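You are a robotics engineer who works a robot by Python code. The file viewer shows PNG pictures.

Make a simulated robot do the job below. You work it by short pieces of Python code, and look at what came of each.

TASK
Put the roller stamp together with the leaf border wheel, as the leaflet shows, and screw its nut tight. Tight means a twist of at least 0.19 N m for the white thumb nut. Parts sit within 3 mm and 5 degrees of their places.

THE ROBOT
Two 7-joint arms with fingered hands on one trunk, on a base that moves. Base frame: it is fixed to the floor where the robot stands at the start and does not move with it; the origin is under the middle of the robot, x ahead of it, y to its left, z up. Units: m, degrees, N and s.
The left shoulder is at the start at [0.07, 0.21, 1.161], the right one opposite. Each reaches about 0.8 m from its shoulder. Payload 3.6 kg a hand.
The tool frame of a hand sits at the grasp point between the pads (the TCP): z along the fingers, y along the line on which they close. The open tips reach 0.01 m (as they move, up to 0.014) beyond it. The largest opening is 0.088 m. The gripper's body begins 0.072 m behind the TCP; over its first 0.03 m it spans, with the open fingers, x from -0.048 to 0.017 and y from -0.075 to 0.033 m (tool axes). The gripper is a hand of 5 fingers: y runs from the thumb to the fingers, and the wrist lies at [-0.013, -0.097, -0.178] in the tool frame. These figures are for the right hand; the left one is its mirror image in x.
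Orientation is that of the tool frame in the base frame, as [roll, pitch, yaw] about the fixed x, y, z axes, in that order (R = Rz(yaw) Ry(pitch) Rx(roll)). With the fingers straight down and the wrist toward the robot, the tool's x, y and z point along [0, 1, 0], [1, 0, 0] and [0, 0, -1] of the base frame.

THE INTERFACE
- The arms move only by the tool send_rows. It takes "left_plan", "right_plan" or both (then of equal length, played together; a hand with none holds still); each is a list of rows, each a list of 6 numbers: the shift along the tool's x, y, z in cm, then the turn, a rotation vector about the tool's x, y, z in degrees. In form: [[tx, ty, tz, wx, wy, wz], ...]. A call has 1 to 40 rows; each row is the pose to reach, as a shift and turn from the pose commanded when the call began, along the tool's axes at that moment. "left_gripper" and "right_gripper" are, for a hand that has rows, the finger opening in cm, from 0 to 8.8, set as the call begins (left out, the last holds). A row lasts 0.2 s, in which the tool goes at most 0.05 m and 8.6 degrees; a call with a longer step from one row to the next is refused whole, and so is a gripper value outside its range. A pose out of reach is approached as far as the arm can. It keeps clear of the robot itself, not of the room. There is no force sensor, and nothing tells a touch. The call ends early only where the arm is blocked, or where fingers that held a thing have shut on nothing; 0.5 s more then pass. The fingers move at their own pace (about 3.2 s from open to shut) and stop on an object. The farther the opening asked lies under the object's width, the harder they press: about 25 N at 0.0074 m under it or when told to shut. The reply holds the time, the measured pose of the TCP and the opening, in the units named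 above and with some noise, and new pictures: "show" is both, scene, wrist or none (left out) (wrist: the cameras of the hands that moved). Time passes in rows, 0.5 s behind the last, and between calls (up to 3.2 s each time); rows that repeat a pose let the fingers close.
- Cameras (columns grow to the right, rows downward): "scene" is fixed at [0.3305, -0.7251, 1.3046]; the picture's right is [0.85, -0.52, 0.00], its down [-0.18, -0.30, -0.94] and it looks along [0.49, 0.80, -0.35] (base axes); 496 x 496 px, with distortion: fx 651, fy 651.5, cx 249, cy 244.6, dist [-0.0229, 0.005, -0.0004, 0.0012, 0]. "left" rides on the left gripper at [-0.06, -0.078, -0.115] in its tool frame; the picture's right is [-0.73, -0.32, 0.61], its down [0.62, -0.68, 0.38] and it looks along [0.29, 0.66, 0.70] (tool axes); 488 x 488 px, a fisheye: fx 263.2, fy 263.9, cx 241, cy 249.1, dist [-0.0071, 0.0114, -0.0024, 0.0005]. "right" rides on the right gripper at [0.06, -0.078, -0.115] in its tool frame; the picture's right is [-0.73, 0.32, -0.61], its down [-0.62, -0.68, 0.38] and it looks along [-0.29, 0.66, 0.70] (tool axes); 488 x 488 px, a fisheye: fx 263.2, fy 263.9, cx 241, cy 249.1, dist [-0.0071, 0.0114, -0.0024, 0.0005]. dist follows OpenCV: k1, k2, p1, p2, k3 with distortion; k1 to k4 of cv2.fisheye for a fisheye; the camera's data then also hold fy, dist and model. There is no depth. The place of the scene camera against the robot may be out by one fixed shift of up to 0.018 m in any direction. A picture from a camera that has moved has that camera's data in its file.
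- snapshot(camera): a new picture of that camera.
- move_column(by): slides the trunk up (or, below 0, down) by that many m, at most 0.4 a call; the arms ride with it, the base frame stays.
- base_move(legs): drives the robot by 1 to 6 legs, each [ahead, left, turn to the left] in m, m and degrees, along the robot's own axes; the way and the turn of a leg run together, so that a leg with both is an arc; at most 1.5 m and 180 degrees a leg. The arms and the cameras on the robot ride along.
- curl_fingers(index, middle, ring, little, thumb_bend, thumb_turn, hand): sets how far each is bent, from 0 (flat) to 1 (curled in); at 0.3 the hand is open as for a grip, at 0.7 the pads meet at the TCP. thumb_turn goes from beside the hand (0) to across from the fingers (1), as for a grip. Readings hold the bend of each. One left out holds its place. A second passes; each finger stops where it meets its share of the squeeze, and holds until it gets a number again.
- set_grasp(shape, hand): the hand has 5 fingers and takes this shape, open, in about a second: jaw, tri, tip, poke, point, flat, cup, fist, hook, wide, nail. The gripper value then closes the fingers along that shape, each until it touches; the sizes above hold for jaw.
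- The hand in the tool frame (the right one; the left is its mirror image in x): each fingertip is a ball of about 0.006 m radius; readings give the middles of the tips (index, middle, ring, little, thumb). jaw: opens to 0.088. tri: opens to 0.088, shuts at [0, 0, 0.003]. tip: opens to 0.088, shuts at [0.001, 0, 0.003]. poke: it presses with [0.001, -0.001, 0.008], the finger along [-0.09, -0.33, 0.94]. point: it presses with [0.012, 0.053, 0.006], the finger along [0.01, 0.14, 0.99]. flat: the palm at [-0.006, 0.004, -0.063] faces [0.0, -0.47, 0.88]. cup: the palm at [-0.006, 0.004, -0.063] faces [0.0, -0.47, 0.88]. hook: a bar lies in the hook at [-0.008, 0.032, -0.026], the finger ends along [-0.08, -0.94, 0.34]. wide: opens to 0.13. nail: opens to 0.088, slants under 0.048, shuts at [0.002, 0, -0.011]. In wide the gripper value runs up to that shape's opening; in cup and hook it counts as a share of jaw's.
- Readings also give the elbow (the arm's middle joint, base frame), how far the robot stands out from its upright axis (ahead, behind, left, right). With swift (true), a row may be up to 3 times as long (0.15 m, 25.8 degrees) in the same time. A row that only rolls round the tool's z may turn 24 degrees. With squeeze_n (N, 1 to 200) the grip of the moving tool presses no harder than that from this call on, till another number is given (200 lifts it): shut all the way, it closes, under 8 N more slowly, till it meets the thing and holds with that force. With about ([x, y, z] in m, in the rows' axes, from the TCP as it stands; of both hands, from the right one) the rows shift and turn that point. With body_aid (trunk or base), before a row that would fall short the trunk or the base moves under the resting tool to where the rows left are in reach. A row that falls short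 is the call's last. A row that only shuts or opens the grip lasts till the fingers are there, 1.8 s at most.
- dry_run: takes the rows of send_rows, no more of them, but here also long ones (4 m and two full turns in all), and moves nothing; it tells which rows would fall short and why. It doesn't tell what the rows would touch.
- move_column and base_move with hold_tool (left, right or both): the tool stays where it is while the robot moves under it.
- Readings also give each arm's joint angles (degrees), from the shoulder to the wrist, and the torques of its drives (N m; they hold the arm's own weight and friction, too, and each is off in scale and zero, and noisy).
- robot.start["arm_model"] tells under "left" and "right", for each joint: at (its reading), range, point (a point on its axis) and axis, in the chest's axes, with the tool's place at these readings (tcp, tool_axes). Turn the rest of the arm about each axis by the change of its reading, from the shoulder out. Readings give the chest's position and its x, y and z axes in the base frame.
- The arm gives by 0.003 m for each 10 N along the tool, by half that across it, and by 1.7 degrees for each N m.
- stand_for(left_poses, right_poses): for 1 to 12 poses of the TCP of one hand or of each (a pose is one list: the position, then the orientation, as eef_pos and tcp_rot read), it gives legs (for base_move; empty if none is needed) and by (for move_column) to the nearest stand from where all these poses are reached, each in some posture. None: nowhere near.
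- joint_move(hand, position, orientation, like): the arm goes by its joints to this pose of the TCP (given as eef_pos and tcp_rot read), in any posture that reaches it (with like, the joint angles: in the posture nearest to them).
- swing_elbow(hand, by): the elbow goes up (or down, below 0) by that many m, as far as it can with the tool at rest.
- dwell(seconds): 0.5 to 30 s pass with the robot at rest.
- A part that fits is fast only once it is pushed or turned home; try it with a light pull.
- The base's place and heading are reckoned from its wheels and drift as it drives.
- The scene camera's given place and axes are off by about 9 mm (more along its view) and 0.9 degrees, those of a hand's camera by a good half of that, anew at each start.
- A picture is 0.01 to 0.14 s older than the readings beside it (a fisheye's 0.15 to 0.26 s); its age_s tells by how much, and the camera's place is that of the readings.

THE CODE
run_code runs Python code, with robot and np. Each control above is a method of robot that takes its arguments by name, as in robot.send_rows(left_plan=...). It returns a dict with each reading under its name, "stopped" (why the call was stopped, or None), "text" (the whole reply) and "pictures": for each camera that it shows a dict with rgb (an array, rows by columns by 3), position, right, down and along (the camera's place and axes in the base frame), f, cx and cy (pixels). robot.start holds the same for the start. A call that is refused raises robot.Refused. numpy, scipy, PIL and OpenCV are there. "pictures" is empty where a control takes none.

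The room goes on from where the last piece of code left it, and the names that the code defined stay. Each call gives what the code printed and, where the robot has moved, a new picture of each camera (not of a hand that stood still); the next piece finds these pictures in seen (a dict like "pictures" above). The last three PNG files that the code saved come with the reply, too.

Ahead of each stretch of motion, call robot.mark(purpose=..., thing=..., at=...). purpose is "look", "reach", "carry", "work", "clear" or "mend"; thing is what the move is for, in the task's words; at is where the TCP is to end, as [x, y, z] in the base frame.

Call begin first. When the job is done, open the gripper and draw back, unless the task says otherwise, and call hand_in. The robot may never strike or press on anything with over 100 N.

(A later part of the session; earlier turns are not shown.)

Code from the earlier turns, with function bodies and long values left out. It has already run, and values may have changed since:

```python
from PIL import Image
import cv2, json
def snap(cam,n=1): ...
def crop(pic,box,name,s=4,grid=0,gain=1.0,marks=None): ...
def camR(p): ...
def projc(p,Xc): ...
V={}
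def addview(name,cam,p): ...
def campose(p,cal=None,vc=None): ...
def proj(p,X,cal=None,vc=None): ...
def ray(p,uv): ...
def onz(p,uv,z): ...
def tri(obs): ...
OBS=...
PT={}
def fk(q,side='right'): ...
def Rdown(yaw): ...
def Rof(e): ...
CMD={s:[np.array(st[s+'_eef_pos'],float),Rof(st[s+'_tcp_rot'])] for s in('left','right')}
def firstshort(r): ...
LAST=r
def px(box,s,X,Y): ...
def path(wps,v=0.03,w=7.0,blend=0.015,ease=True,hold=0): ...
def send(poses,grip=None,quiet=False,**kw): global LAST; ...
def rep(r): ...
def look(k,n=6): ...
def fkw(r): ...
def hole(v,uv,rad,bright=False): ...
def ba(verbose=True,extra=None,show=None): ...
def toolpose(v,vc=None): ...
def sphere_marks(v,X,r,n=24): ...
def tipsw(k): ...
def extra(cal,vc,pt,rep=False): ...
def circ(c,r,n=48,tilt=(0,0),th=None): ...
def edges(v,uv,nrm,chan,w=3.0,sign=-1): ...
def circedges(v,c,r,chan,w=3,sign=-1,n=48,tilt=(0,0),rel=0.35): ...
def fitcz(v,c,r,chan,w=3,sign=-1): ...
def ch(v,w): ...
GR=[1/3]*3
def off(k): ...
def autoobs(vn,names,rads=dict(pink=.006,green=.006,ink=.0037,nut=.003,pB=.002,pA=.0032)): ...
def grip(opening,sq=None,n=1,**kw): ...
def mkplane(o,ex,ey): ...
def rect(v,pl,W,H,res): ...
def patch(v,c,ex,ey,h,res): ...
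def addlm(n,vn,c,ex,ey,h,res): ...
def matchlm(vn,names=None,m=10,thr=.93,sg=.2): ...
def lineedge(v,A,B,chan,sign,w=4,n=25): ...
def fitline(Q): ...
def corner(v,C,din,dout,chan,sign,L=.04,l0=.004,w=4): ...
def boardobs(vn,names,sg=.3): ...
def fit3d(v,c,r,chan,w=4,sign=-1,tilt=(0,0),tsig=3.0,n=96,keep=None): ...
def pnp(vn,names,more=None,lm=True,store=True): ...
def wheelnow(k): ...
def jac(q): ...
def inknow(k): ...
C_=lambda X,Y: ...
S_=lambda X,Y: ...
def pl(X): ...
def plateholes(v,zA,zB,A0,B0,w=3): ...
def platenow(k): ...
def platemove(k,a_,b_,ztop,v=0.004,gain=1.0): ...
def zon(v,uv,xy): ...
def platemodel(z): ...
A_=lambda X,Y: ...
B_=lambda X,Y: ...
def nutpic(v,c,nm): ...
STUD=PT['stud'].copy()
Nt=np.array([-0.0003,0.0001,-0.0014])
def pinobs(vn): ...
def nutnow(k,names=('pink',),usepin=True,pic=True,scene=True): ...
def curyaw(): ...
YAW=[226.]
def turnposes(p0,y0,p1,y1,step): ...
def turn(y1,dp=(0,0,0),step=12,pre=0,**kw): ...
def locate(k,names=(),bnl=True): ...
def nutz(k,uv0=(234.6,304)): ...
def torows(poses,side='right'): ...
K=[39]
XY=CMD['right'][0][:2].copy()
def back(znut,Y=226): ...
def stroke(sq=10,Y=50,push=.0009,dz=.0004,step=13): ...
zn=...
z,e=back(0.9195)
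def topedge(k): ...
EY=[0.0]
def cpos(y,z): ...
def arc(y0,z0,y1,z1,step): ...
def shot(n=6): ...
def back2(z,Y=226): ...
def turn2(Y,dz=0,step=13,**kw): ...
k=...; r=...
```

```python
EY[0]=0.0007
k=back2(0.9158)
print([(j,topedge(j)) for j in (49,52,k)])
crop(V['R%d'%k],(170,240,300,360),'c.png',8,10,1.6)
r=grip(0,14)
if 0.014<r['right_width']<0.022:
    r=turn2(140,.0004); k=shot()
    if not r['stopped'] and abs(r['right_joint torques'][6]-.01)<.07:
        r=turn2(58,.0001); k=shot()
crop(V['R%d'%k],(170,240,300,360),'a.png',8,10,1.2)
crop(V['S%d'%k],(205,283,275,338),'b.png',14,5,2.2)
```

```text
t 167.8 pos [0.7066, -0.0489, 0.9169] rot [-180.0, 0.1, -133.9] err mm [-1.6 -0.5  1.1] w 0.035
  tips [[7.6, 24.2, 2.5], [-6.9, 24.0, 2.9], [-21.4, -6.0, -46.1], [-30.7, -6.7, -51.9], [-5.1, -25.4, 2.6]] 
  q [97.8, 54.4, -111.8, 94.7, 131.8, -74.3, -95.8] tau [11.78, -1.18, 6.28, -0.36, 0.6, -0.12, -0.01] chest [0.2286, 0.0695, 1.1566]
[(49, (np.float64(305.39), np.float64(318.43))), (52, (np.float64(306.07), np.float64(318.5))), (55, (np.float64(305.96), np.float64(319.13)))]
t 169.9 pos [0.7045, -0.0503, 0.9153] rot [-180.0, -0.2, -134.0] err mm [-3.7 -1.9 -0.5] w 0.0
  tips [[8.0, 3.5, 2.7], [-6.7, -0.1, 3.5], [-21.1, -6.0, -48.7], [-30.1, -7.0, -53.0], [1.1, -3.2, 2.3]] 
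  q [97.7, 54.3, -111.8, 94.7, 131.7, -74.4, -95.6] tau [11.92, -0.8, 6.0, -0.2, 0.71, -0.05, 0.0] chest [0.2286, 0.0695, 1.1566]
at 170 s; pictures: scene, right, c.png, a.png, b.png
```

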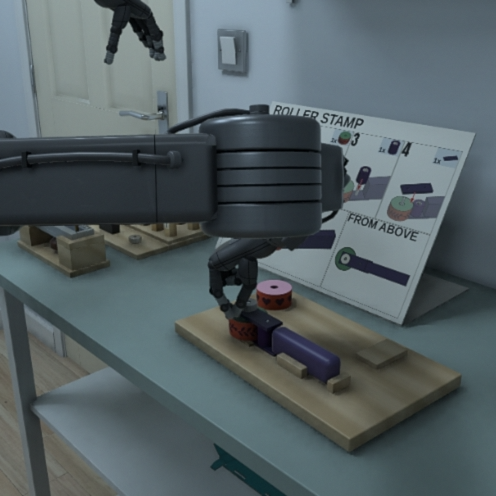

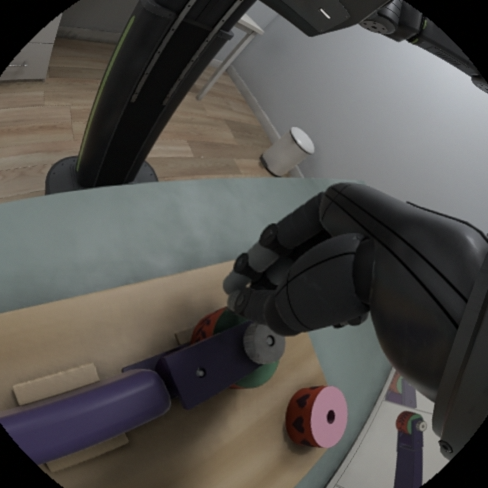

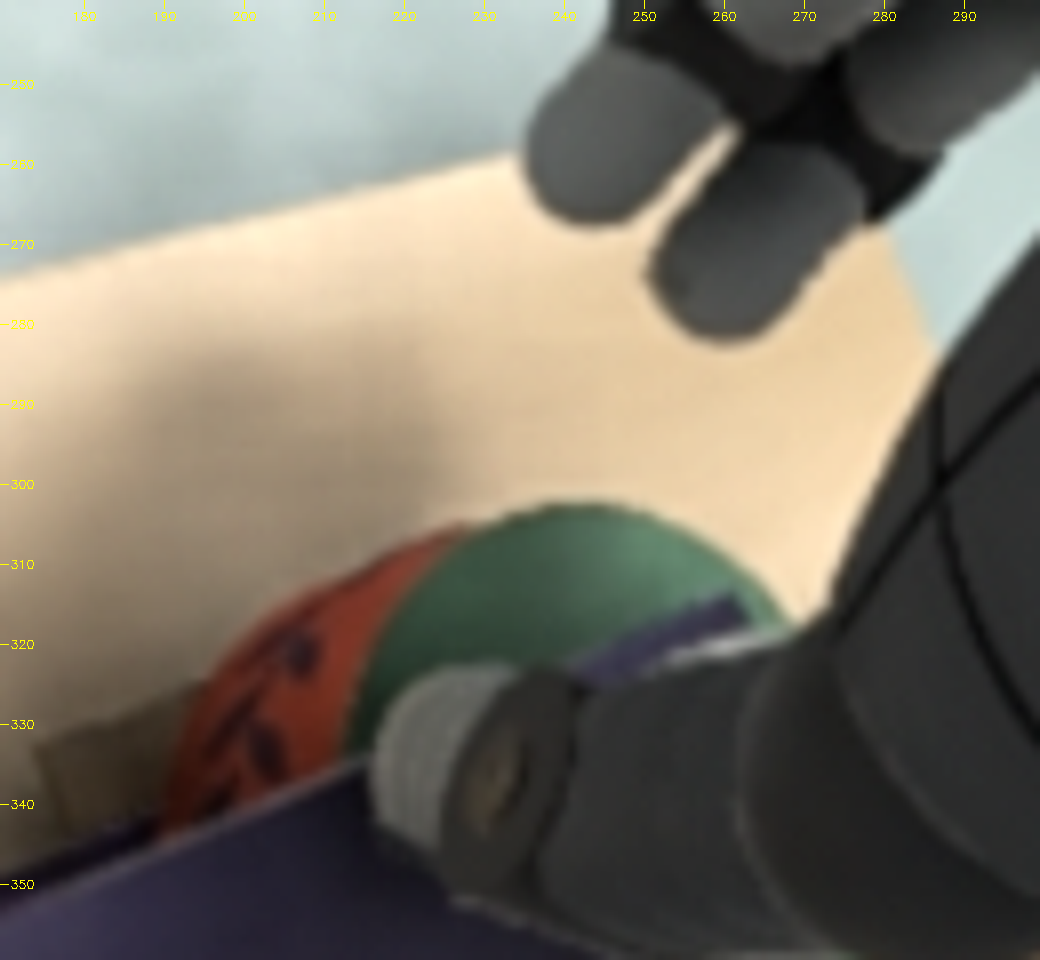

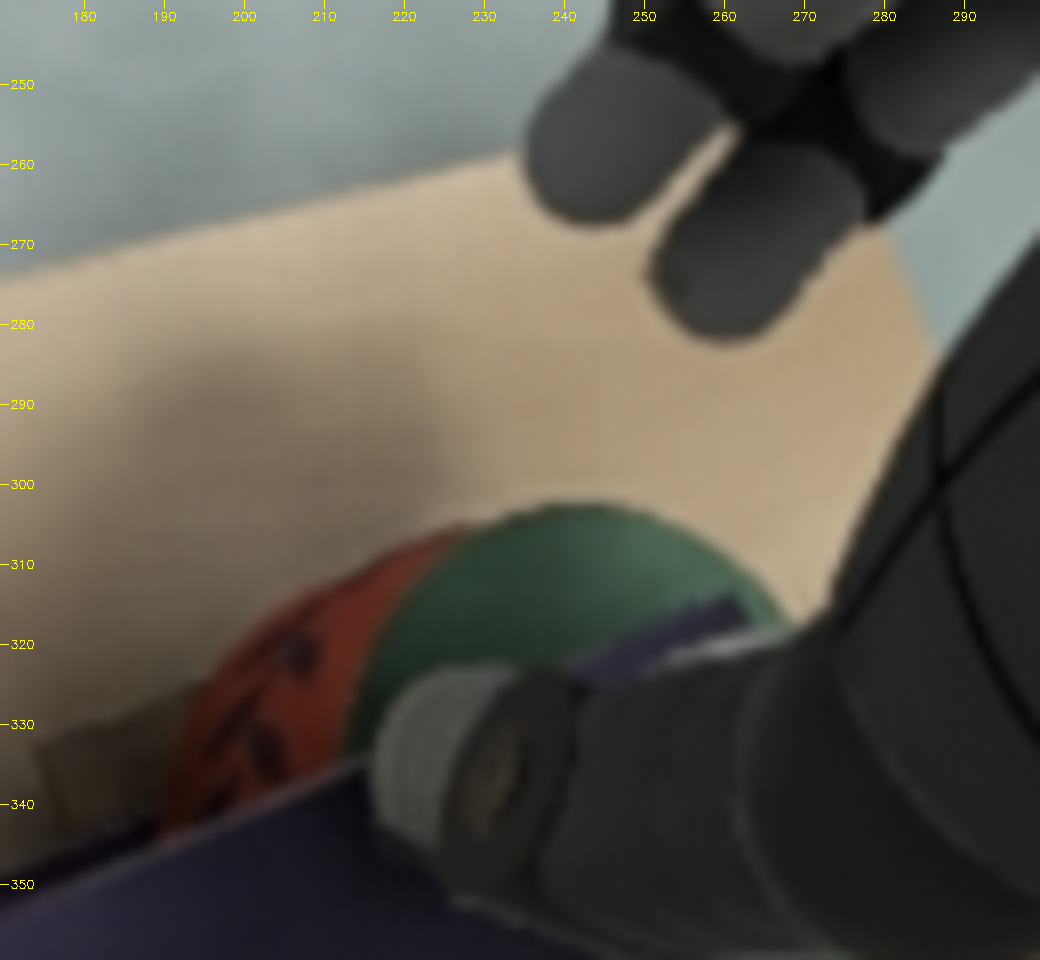

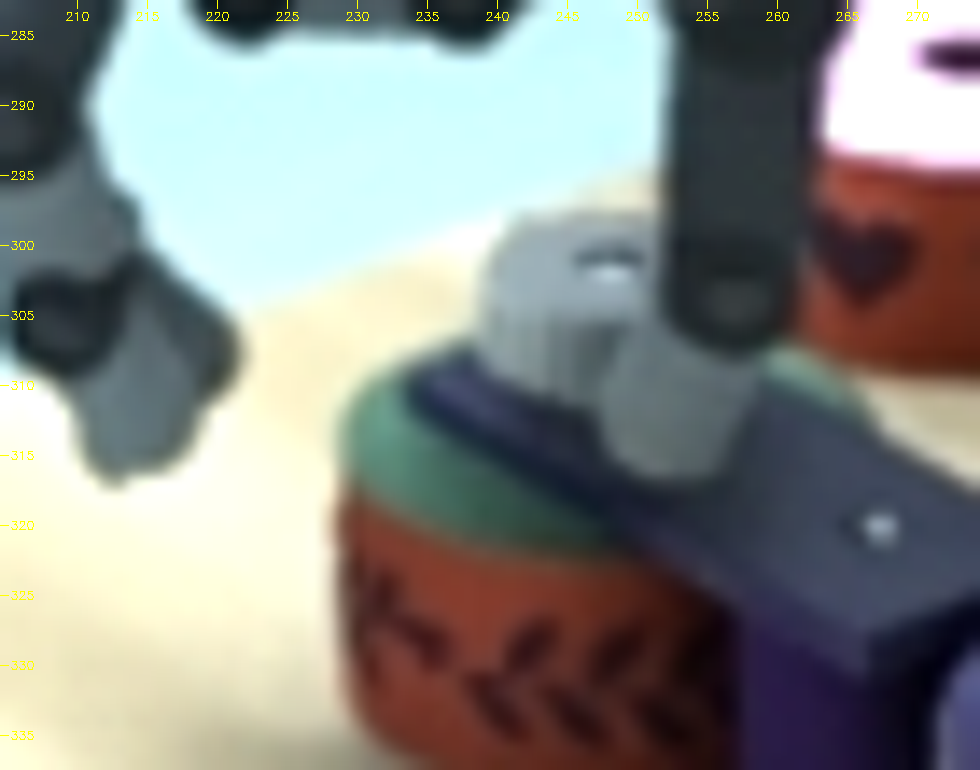

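```python
k=shot(10); print(k)
s=V['S%d'%k]; v=V['R%d'%k]
pk=onz(s,hole(s,(274,286.5),6),PT['pink'][2]); print('pink',pk,(pk-PT['pink'])*1e3)
crop(s,(205,275,300,360),'a.png',11,5,2.0)
crop(v,(130,270,360,460),'b.png',5,10,1.6)
crop(s,(165,270,475,460),'c.png',4,10,1.5)
```

```text
56
pink [0.8147 0.0219 0.8964] [28.5659  3.727   0.    ]
at 170 s; pictures: a.png, b.png, c.png
```

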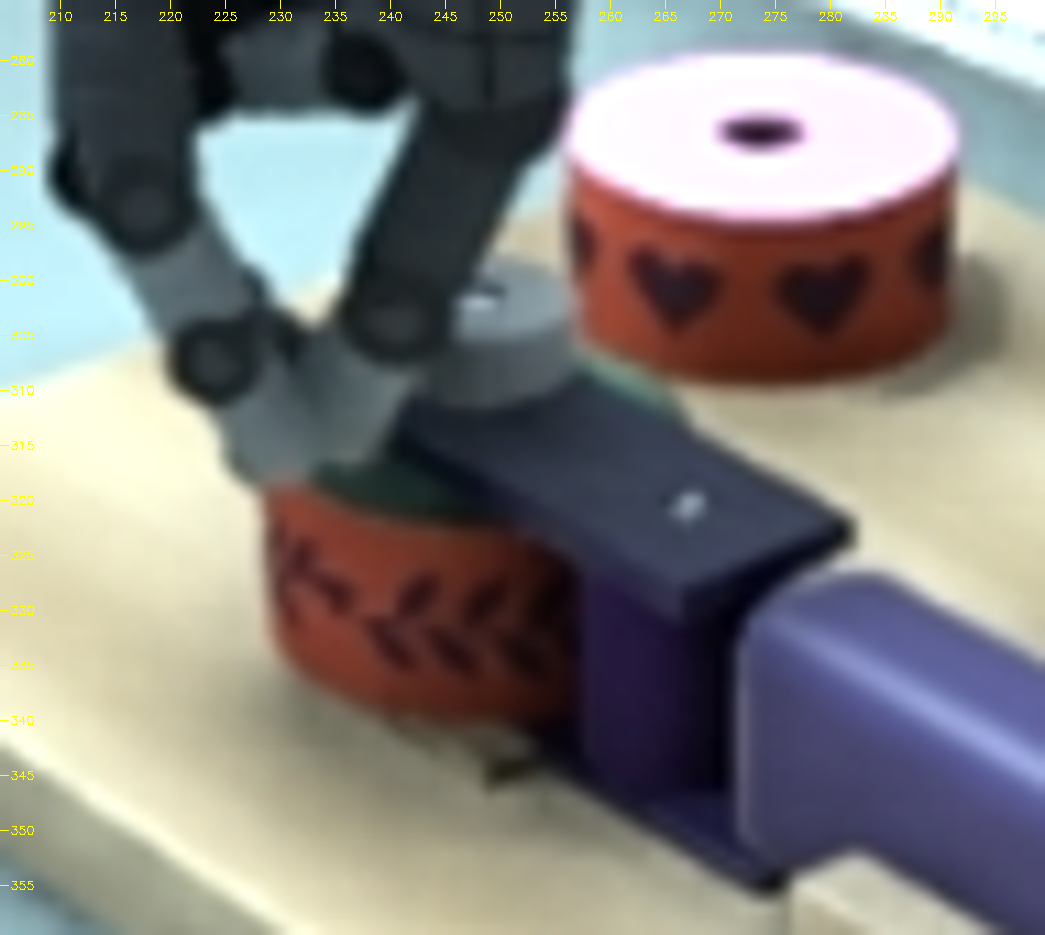

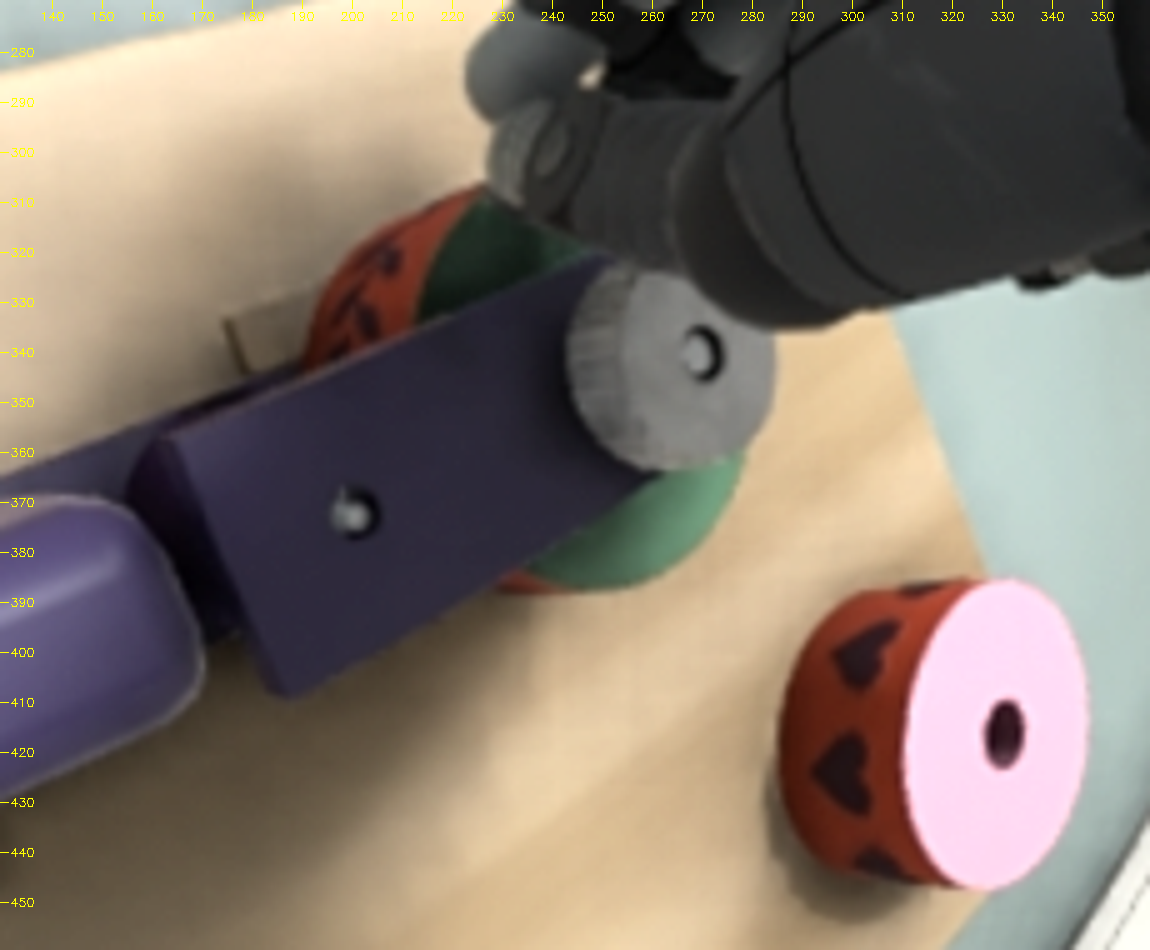

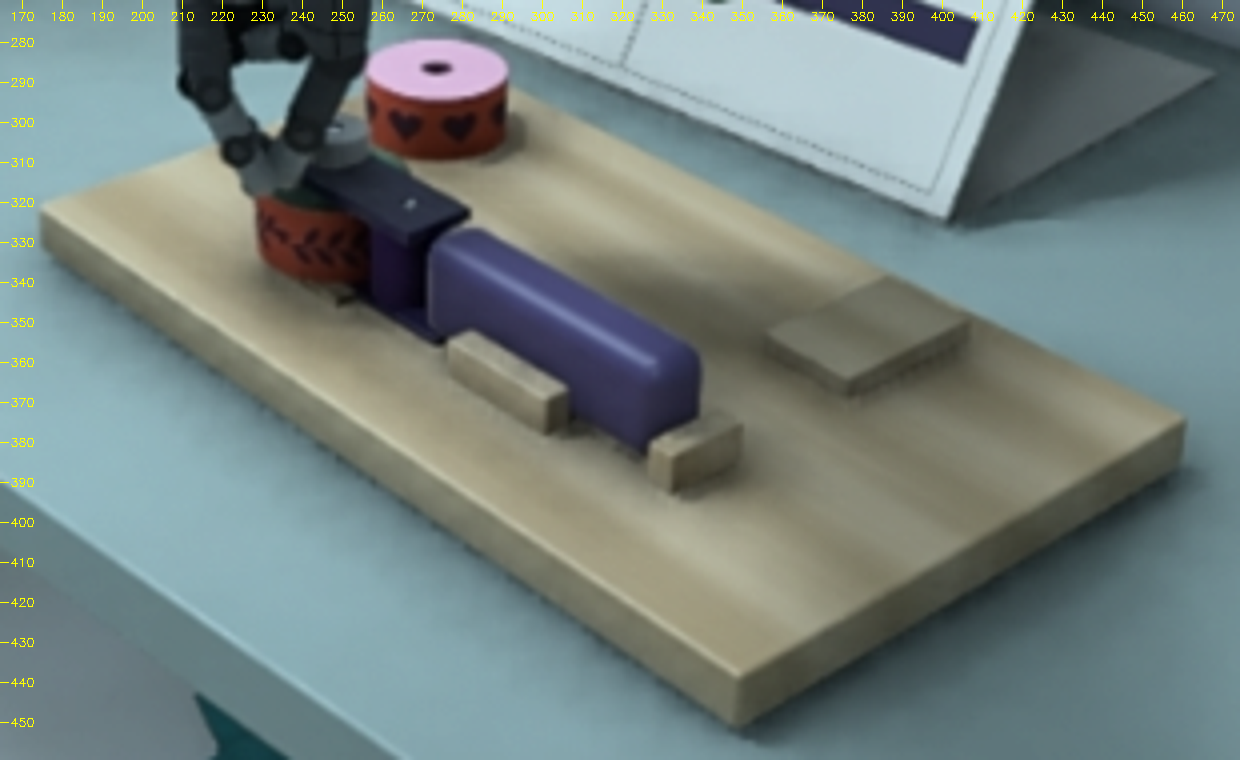

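```python
PT0={n:q.copy() for n,q in PT.items()}; STUD0=STUD.copy()
PT['pink']=pk
b=(165,270)
for n,q in(('bNL',(42,207)),('bNR',(738,679)),('bFR',(1186,423))):
    X=onz(s,px(b,4,*q),PT0[n][2]); X0=onz(V['S0'],OBS['S0'][n][:2],PT0[n][2]); PT[n]=PT0[n]+X-X0; print(n,(X-X0)*1e3)
ang=lambda d:np.degrees(np.arctan2(d[1],d[0]))
print('board turn',ang(PT['bNR']-PT['bNL'])-ang(PT0['bNR']-PT0['bNL']))
pnp('R56',['pink'],store=False)
b=(130,270)
st_=onz(v,px(b,5,695,354),0.9178); hb=onz(v,px(b,5,357,513),0.9064); print('stud',st_,'hB',hb,np.linalg.norm((hb-st_)[:2]),ang(hb-st_))
print('tri stud',tri([('R56',px(b,5,695,354)),('S56',px((205,275),11,479,301))]),'tri hB',tri([('R56',px(b,5,352,516)),('S56',px((205,275),11,689,505))]))
print('nut top z',zon(v,px(b,5,701,353),st_), fitcz(v,np.r_[st_[:2],.8997],.0263,ch(v,[-1,1,0]),4))
print(off(56))
# thumb's lowest point in picture 52 and 55
for kk,q in((52,(660,505)),(55,(672,480))):
    t,R=toolpose(V['R%d'%kk]); X=t+R@np.array(V['R%d'%kk]['rd']['right_fingertips'][4]); print(kk,t,X,zon(V['S%d'%kk],px((205,283),14,*q),X))
```

```text
bNL [32.2844 15.1441  0.    ]
bNR [ 6.7842 10.4865  0.    ]
bFR [ 9.4998 -4.3625  0.    ]
board turn -4.3887725788072345
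R56 3 marks; large res {} vc [ 0.4  0.2  0.2  0.2 -0.5  0.2]
stud [ 0.7321 -0.0412  0.9178] hB [ 0.7378 -0.0809  0.9064] 0.04009946136409655 -81.92405522048969
tri stud [ 0.7321 -0.0423  0.9188] tri hB [ 0.7377 -0.0819  0.9071]
nut top z (np.float64(0.9188), np.float64(0.03)) (array([ 0.7324, -0.0408,  0.8997]), np.float64(0.026445609951100686), np.float64(0.13750097609264988))
(array([-0.0034, -0.0017,  0.0012]), array([-0.1951,  0.2398,  0.0427]))
52 [ 0.7067 -0.0496  0.9177] [ 0.7245 -0.0666  0.9162] (np.float64(0.9065), np.float64(1.0))
55 [ 0.7069 -0.0486  0.9165] [ 0.7287 -0.0626  0.9139] (np.float64(0.9062), np.float64(1.42))
at 170 s; pictures: none, as the robot has not moved
```

```python
STUD=np.array([0.7321,-0.0415,0.9178]); PT['hB']=np.array([0.7378,-0.0812,PT0['hB'][2]])
XY=STUD[:2]+[0.0022,0.0009]; EY[0]=0.0005
robot.mark(purpose="mend",thing="white thumb nut",at=[STUD[0],STUD[1],0.9177])
p=CMD['right'][0]; Y=216
r=robot.dry_run(right_plan=torows([(p+[0,0,.015],Rdown(226)),(cpos(Y,.931),Rdown(Y))]+arc(Y,.9168,70,.9168,15))); print(r['text'][:120])
if firstshort(r) is None:
    send(path([(p+[0,0,.016],Rdown(224))],v=0.008),quiet=True)
    send(path([(cpos(Y,.931),Rdown(Y))],v=0.005),grip=3.8); YAW[0]=Y
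    k=shot(6); pnp('R%d'%k,['pink'],store=False); v=V['R%d'%k]; t,R=toolpose(v)
    c=fitcz(v,np.r_[STUD[:2],.9186],.0031,ch(v,GR),3,1); print(off(k),c,(t-c[0])*1e3)
    crop(v,(170,240,300,360),'a.png',8,10,1.6,list(proj(v,circ(c[0],.012))))
```

```text
every row is in reach
right fingertips at the last pose, as now bent (base frame): [[0.737, -0.036, 0.915], [0.73, -0.04
t 173.0 pos [0.7316, -0.0426, 0.932] rot [179.7, -0.3, -143.8] err mm [-2.4 -2.4  1. ] w 0.0372
  tips [[7.0, 25.0, 3.8], [-7.2, 24.9, 2.3], [-21.4, -5.6, -47.0], [-31.0, -6.8, -51.8], [0.3, -25.4, 3.4]] 
  q [99.4, 53.2, -111.6, 90.7, 134.0, -71.9, -89.3] tau [12.52, -1.57, 6.48, -0.49, 0.65, 0.06, 0.03] chest [0.2287, 0.0695, 1.1559]
R57 3 marks; large res {} vc [ 0.8  0.9  0.8  0.9  0.1 -0.5]
(array([-0.002 , -0.0013,  0.0005]), array([0.1028, 0.4956, 0.2402])) (array([ 0.7328, -0.0408,  0.9186]), np.float64(0.003268966604886726), np.float64(0.07011725933837475)) [-0.8182 -0.7144 12.9119]
at 173 s; pictures: scene, right, a.png
```

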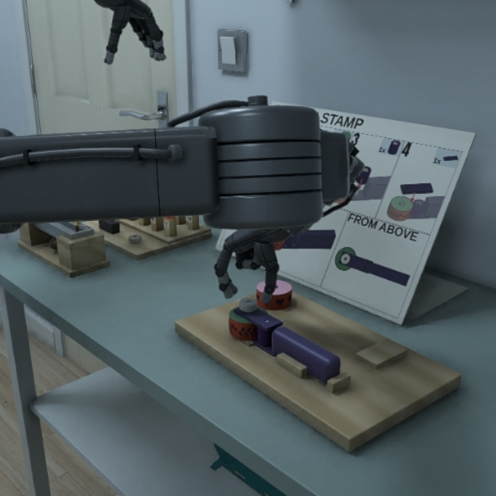

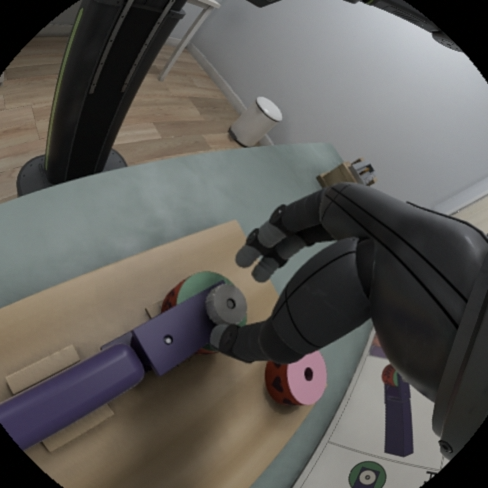

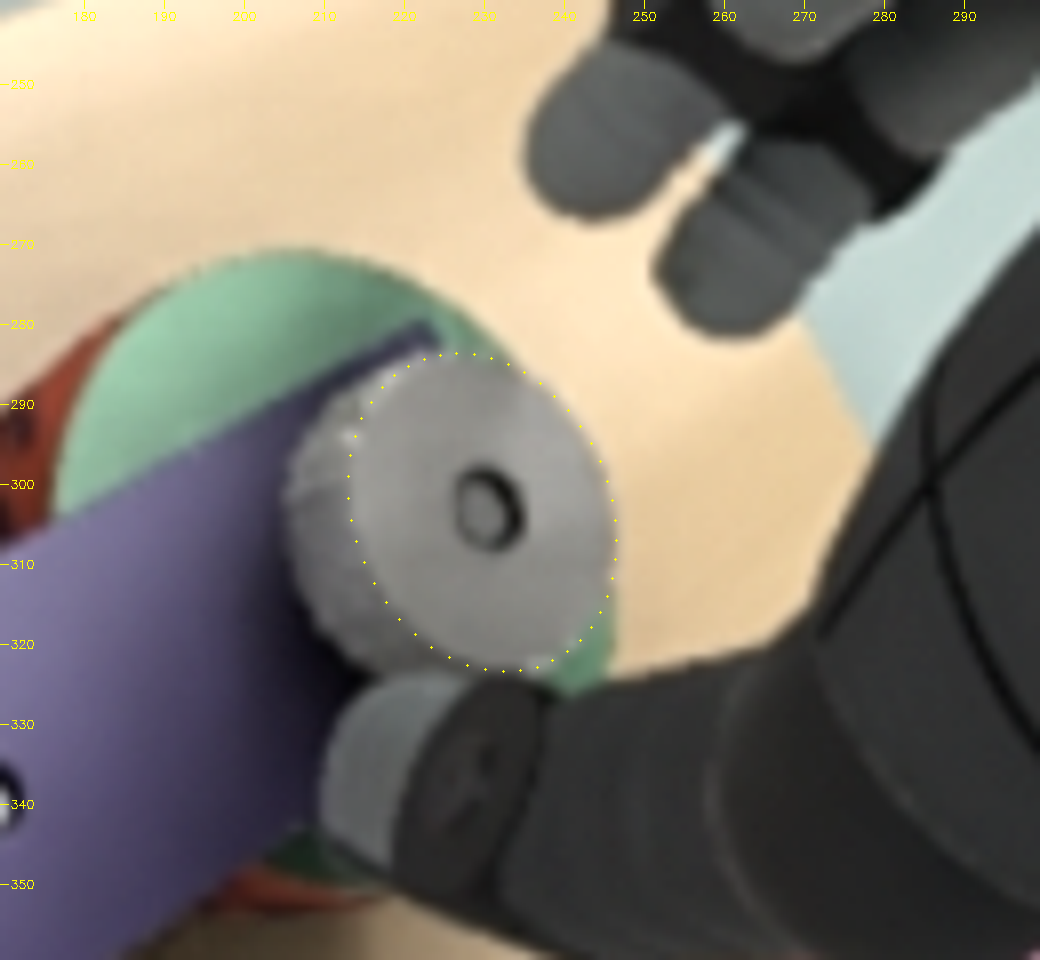

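```python
XY=XY+[0.0004,0.0007]
robot.mark(purpose="work",thing="white thumb nut",at=[STUD[0],STUD[1],0.9177])
send(path([(cpos(Y,.9168),Rdown(Y))],v=0.006))
def boardshift(k,ref=56):
    out=[]
    for x,y in((349,441),(459,377),(176,323)):
        a=ch(V['S%d'%ref],[1,0,-1]).astype(np.float32)[y-10:y+11,x-10:x+11]; b=ch(V['S%d'%k],[1,0,-1]).astype(np.float32)[y-35:y+36,x-35:x+36]
        a=cv2.resize(a,None,fx=4,fy=4,interpolation=cv2.INTER_CUBIC); b=cv2.resize(b,None,fx=4,fy=4,interpolation=cv2.INTER_CUBIC)
        Cc=cv2.matchTemplate(b,a,cv2.TM_CCOEFF_NORMED); j,i=np.unravel_index(Cc.argmax(),Cc.shape); out.append([(i-100)/4,(j-100)/4])
    return np.array(out)
def nutuv(k):
    v=V['R%d'%k]; t,R=toolpose(v); c=fitcz(v,t+R@Nt,.0032,ch(v,GR),4,1); return proj(v,c[0])[0],c[1],c[2]
def wrench(r,r0):
    J=jac(r['right_joint angles']); d=np.array(r['right_joint torques'])-np.array(r0 if not isinstance(r0,dict) else r0['right_joint torques'])
    sg=np.array([.5,.5,.3,.25,.12,.12,.025]); pr=np.array([5,5,5,.08,.08,1.])
    A=np.vstack([J.T/sg[:,None],np.diag(1/pr)]); x=np.linalg.lstsq(A,np.r_[d/sg,np.zeros(6)],rcond=None)[0]
    return x.round(2),np.sqrt(np.diag(np.linalg.inv(A.T@A)))[5].round(3)
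k=shot(6); uv,rr,e=nutuv(k); print(k,uv,rr,e,boardshift(k).tolist()); FREE=LAST
crop(V['S%d'%k],(215,275,290,335),'c.png',13,5,2.2)
if np.linalg.norm(uv-[244,296])<3.5 and np.abs(boardshift(k)).max()<1:
    r=grip(0,10)
    if 0.014<r['right_width']<0.022:
        k=shot(6); print(k,nutuv(k))
        r=turn2(176,.0002,step=9); k=shot(6); print(k,nutuv(k),boardshift(k).tolist())
crop(V['R%d'%k],(170,240,300,360),'a.png',8,10,1.3)
crop(V['S%d'%k],(215,275,290,335),'b.png',13,5,2.2)
```

```text
t 174.2 pos [0.7321, -0.0417, 0.9171] rot [179.7, -0.2, -143.8] err mm [-2.3 -2.2  0.3] w 0.0372
  tips [[7.0, 25.0, 3.8], [-7.2, 24.9, 2.3], [-21.4, -5.6, -47.0], [-31.0, -6.8, -51.8], [0.3, -25.4, 3.4]] 
  q [97.5, 52.7, -111.5, 90.0, 133.4, -70.8, -90.3] tau [12.18, -1.3, 6.36, -0.53, 0.64, 0.09, -0.02] chest [0.2287, 0.0695, 1.1559]
58 [242.5135 296.4134] 0.003212653125723553 0.0603344374305744 [[0.0, 0.0], [0.0, 0.0], [0.0, 0.0]]
t 176.0 pos [0.7321, -0.0417, 0.9168] rot [179.7, -0.2, -143.8] err mm [-2.3 -2.2  0. ] w 0.0189
  tips [[6.5, 14.0, 3.0], [-7.5, 15.5, 3.3], [-21.6, -6.1, -52.4], [-30.8, -6.7, -56.9], [1.7, -16.0, 1.6]] 
  q [97.4, 52.7, -111.5, 90.0, 133.4, -70.7, -90.2] tau [13.19, -1.08, 6.49, -0.06, 0.82, 0.01, 0.0] chest [0.2288, 0.0695, 1.1559]
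59 (array([244.6023, 294.7703]), np.float64(0.003223904893059119), np.float64(0.06165365664260797))
t 177.9 pos [0.7302, -0.041, 0.9178] rot [179.9, -0.3, 175.9] err mm [-4.5 -1.6  1.2] w 0.0182
  tips [[8.1, 14.2, 3.5], [-8.0, 14.7, 2.7], [-21.7, -3.8, -55.2], [-30.8, -4.4, -58.4], [-0.5, -15.7, 1.9]] 
  q [106.2, 63.1, -121.2, 107.1, 120.4, -42.9, -47.9] tau [11.24, -1.66, 6.64, 0.21, 0.51, 0.5, 0.06] chest [0.2275, 0.0693, 1.1548]
60 (array([245.1772, 295.3845]), np.float64(0.00318559090919115), np.float64(0.006058766870613427)) [[0.0, 0.0], [0.0, 0.0], [0.0, 0.0]]
at 178 s; pictures: scene, right, c.png, a.png, b.png
```

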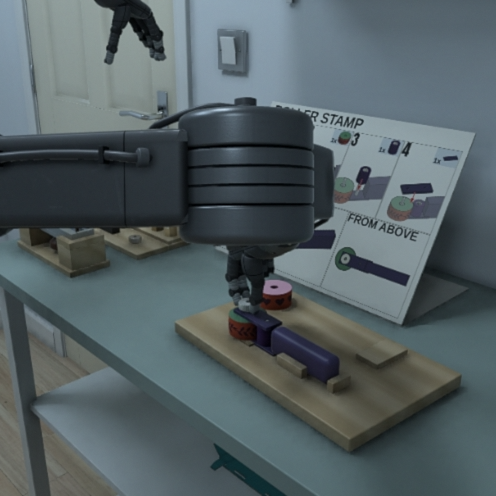

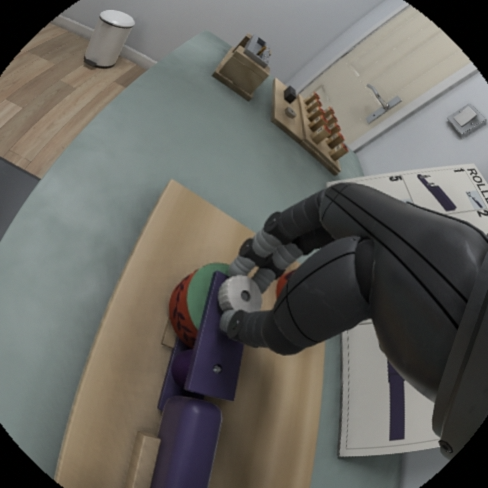

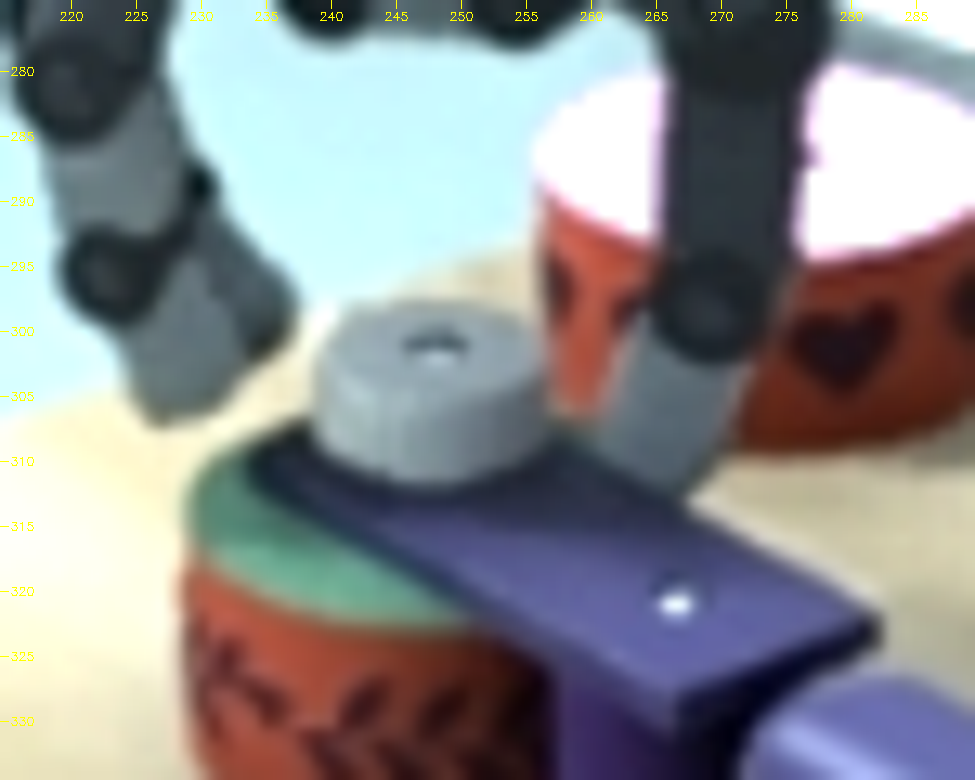

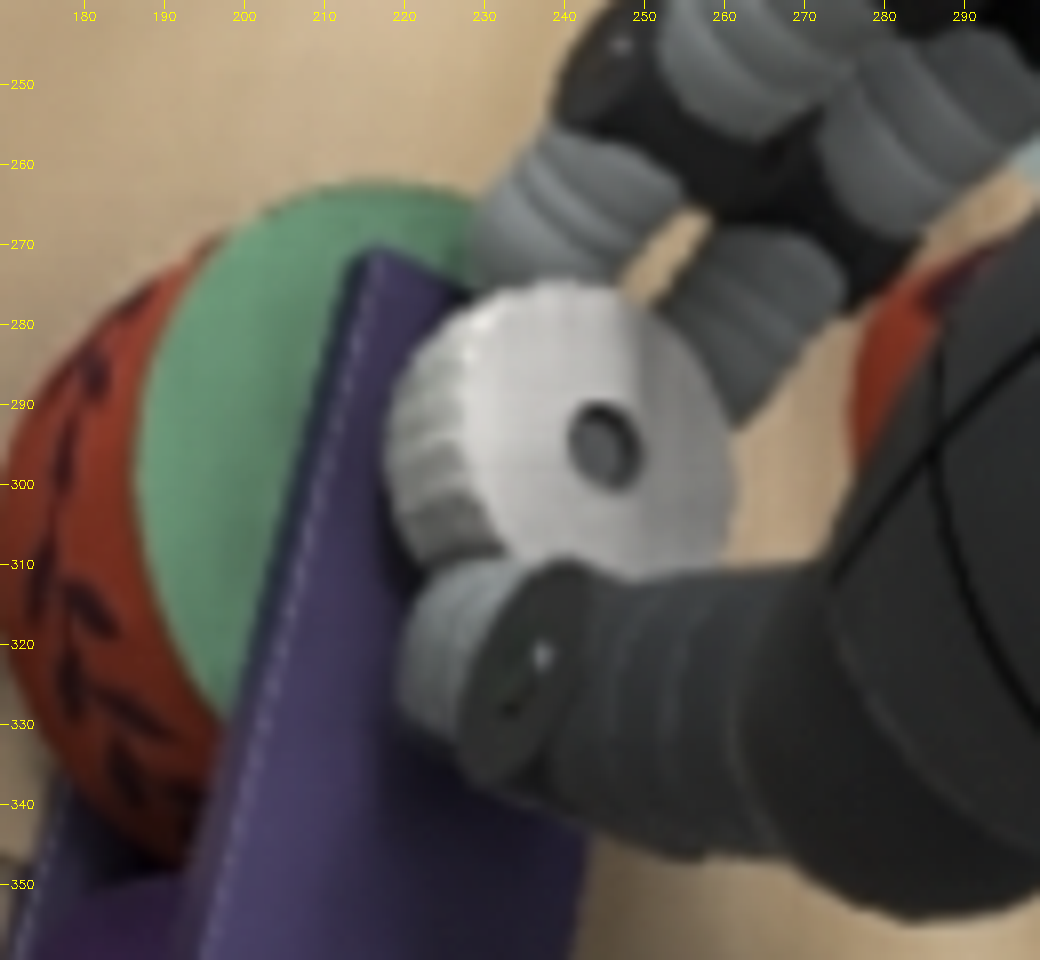

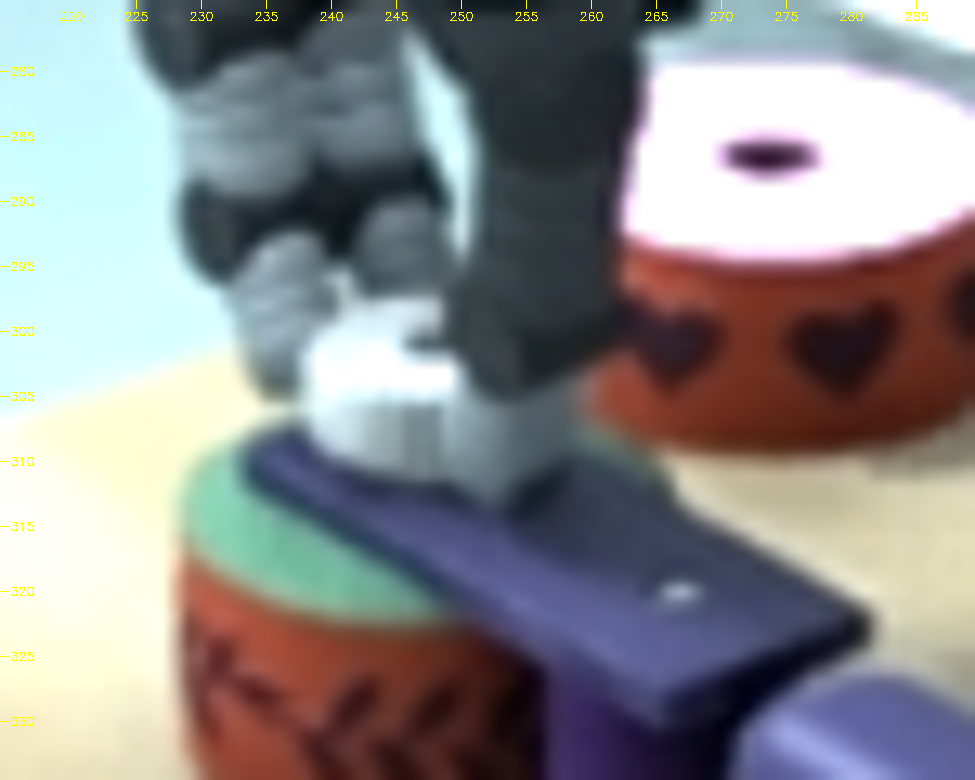

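```python
for Yn in (136,96,62):
    r=turn2(Yn,.0001,step=9); k=shot(6); bs=boardshift(k); print(k,nutuv(k),bs.tolist())
    if r['stopped'] or abs(r['right_joint torques'][6])>.11 or np.abs(bs).max()>=1 or not 0.014<r['right_width']<0.022: break
crop(V['R%d'%k],(170,240,300,360),'a.png',8,10,1.3)
crop(V['S%d'%k],(215,275,290,335),'b.png',13,5,2.2)
```

```text
t 179.7 pos [0.7326, -0.0401, 0.9177] rot [179.8, -0.3, 136.2] err mm [-2.4 -0.6  1.2] w 0.0179
  tips [[7.4, 13.5, 3.1], [-8.0, 14.7, 2.7], [-21.7, -3.8, -55.2], [-30.8, -4.4, -58.4], [0.3, -16.2, 2.1]] 
  q [106.9, 67.6, -121.9, 122.3, 68.2, -38.7, 30.3] tau [9.21, -2.25, 6.56, 0.59, -0.16, 0.6, 0.06] chest [0.2268, 0.0696, 1.1581]
61 (array([244.921 , 295.1326]), np.float64(0.003173140177273739), np.float64(0.06341887223673312)) [[0.0, 0.0], [0.0, 0.0], [0.0, 0.0]]
t 181.5 pos [0.7315, -0.0392, 0.9163] rot [-180.0, 0.1, 96.2] err mm [-3.7  0.6 -0.1] w 0.0177
  tips [[7.4, 13.5, 3.1], [-8.0, 14.7, 2.7], [-21.7, -3.8, -55.2], [-30.8, -4.4, -58.4], [-1.4, -14.7, 2.2]] 
  q [102.0, 60.4, -116.4, 129.4, 45.5, -67.9, 87.5] tau [9.76, -1.28, 5.96, 0.26, -0.62, -0.37, 0.05] chest [0.2269, 0.0693, 1.1552]
62 (array([246.0652, 295.5394]), np.float64(0.003207475640812363), np.float64(0.060000297905682266)) [[0.0, 0.0], [0.0, 0.0], [0.0, 0.0]]
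t 183.0 pos [0.7312, -0.0389, 0.9179] rot [179.9, 0.0, 62.4] err mm [-3.9  1.2  1.6] w 0.0174
  tips [[7.4, 15.2, 2.8], [-6.9, 16.3, 2.5], [-21.7, -3.8, -55.2], [-30.8, -4.4, -58.4], [-1.6, -16.0, 2.6]] 
  q [113.8, 42.8, -130.2, 125.5, 57.8, -81.1, 127.2] tau [11.69, -0.71, 3.69, -1.24, 0.05, -1.62, 0.04] chest [0.2268, 0.0696, 1.1567]
63 (array([246.0906, 295.8599]), np.float64(0.003285914158003453), np.float64(0.05799014335847912)) [[-0.25, -0.25], [-0.25, 0.0], [0.0, 0.0]]
at 183 s; pictures: scene, right, a.png, b.png
```

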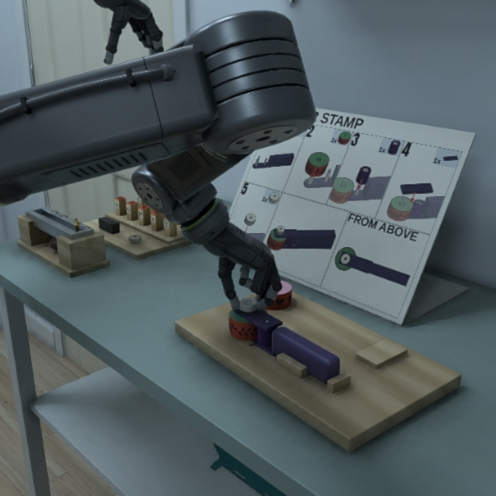

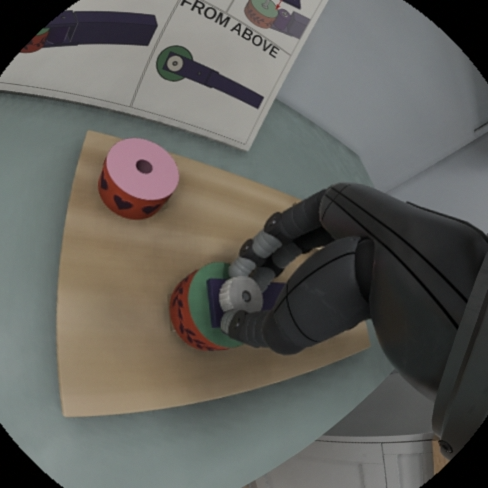

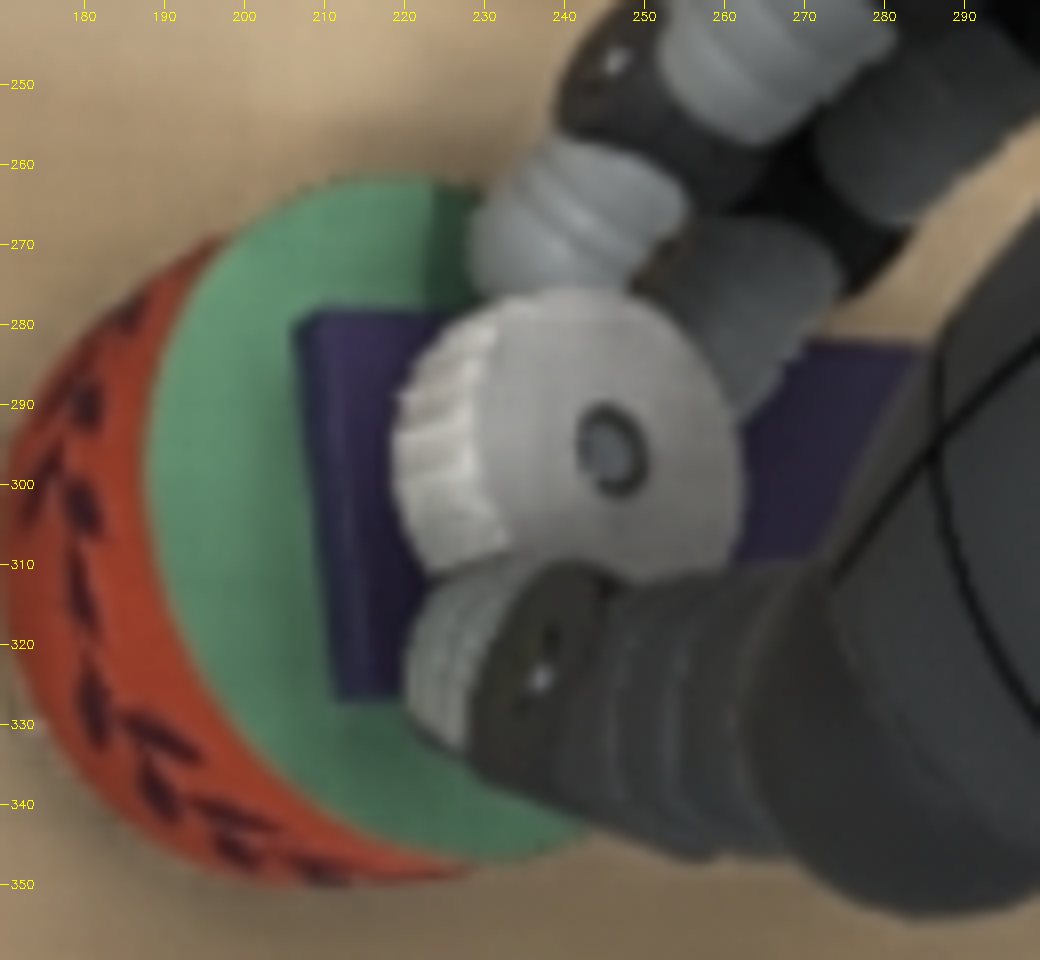

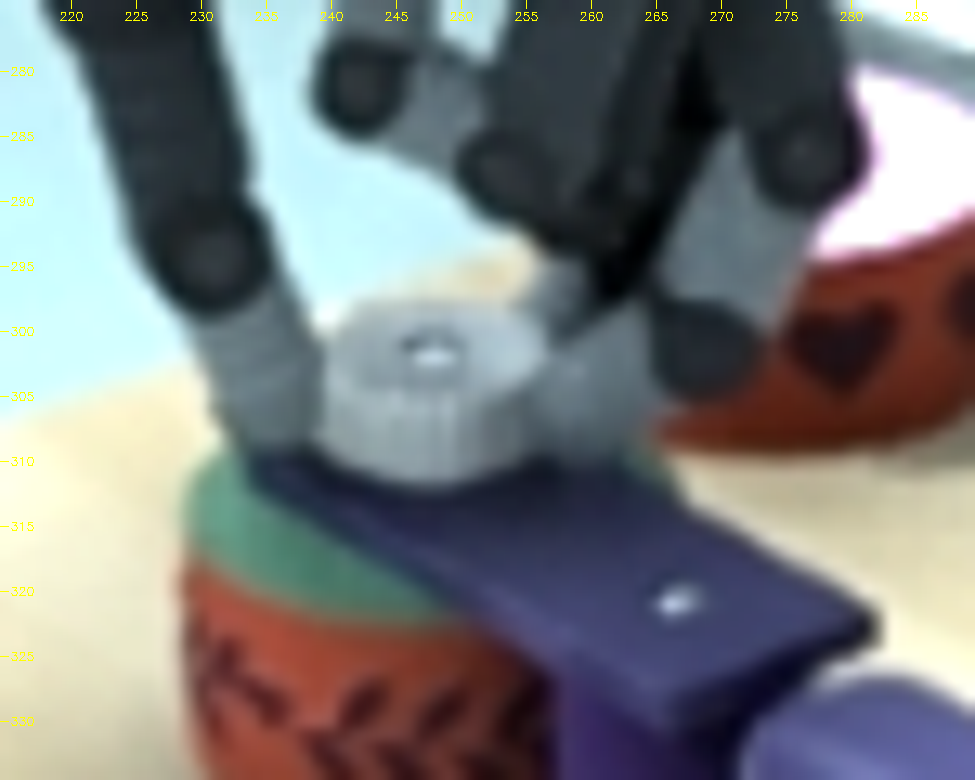

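```python
def nutrect(k,res=.00005,h=300):
    v=V['R%d'%k]; t,R=toolpose(v); c=fitcz(v,t+R@Nt,.0032,ch(v,GR),4,1)[0]
    im=rect(v,(c-R[:,0]*h*res-R[:,1]*h*res,R[:,0],R[:,1]),2*h,2*h,res).astype(float)
    im=np.clip(im*170/np.median(im[200:400,200:400]),0,255).astype(np.uint8); im=cv2.resize(im,(400,400))
    cv2.circle(im,(200,200),2,(255,0,0),-1); cv2.putText(im,str(k),(5,20),0,.7,(255,255,0),2); return im
ks=(48,51,54,59,60,61,62,63)
ims=[nutrect(j) for j in ks]
Image.fromarray(np.vstack([np.hstack(ims[:4]),np.hstack(ims[4:])])).save('a.png')
def back3(z,Y=216):
    z0=CMD['right'][0][2]; y0=YAW[0]; zu=z0+.007
    ps=[tuple(CMD['right'])]*3+[(cpos(y0,z0+.003),Rdown(y0)),(cpos(y0+2,z0+.006),Rdown(y0+2))]+arc(y0+2,zu,Y-2,zu,16)+[(cpos(Y,zu-.002),Rdown(Y)),(cpos(Y,z+.002),Rdown(Y)),(cpos(Y,z),Rdown(Y))]
    send(ps,grip=3.8); YAW[0]=Y; return shot(8)
k=back3(0.9166); uv,rr,e=nutuv(k); print(k,uv,rr,e,boardshift(k).tolist()); FREE=LAST
crop(V['R%d'%k],(170,240,300,360),'b.png',8,10,1.6)
```

```text
t 188.7 pos [0.73, -0.0392, 0.9174] rot [179.5, -0.1, -144.1] err mm [-4.4  0.3  0.8] w 0.0386
  tips [[7.4, 25.1, 2.6], [-6.8, 25.4, 3.1], [-21.0, -6.1, -46.0], [-29.9, -7.6, -51.1], [-0.9, -26.1, 2.0]] 
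  q [96.4, 53.2, -109.9, 90.3, 132.7, -71.0, -89.7] tau [12.1, -1.2, 6.31, -0.56, 0.68, 0.07, -0.01] chest [0.2272, 0.0696, 1.1549]
64 [242.1409 297.5988] 0.003201734964460607 0.065546070925632 [[0.75, 0.5], [0.5, 0.25], [0.0, 0.25]]
at 189 s; pictures: scene, right, a.png, b.png
```

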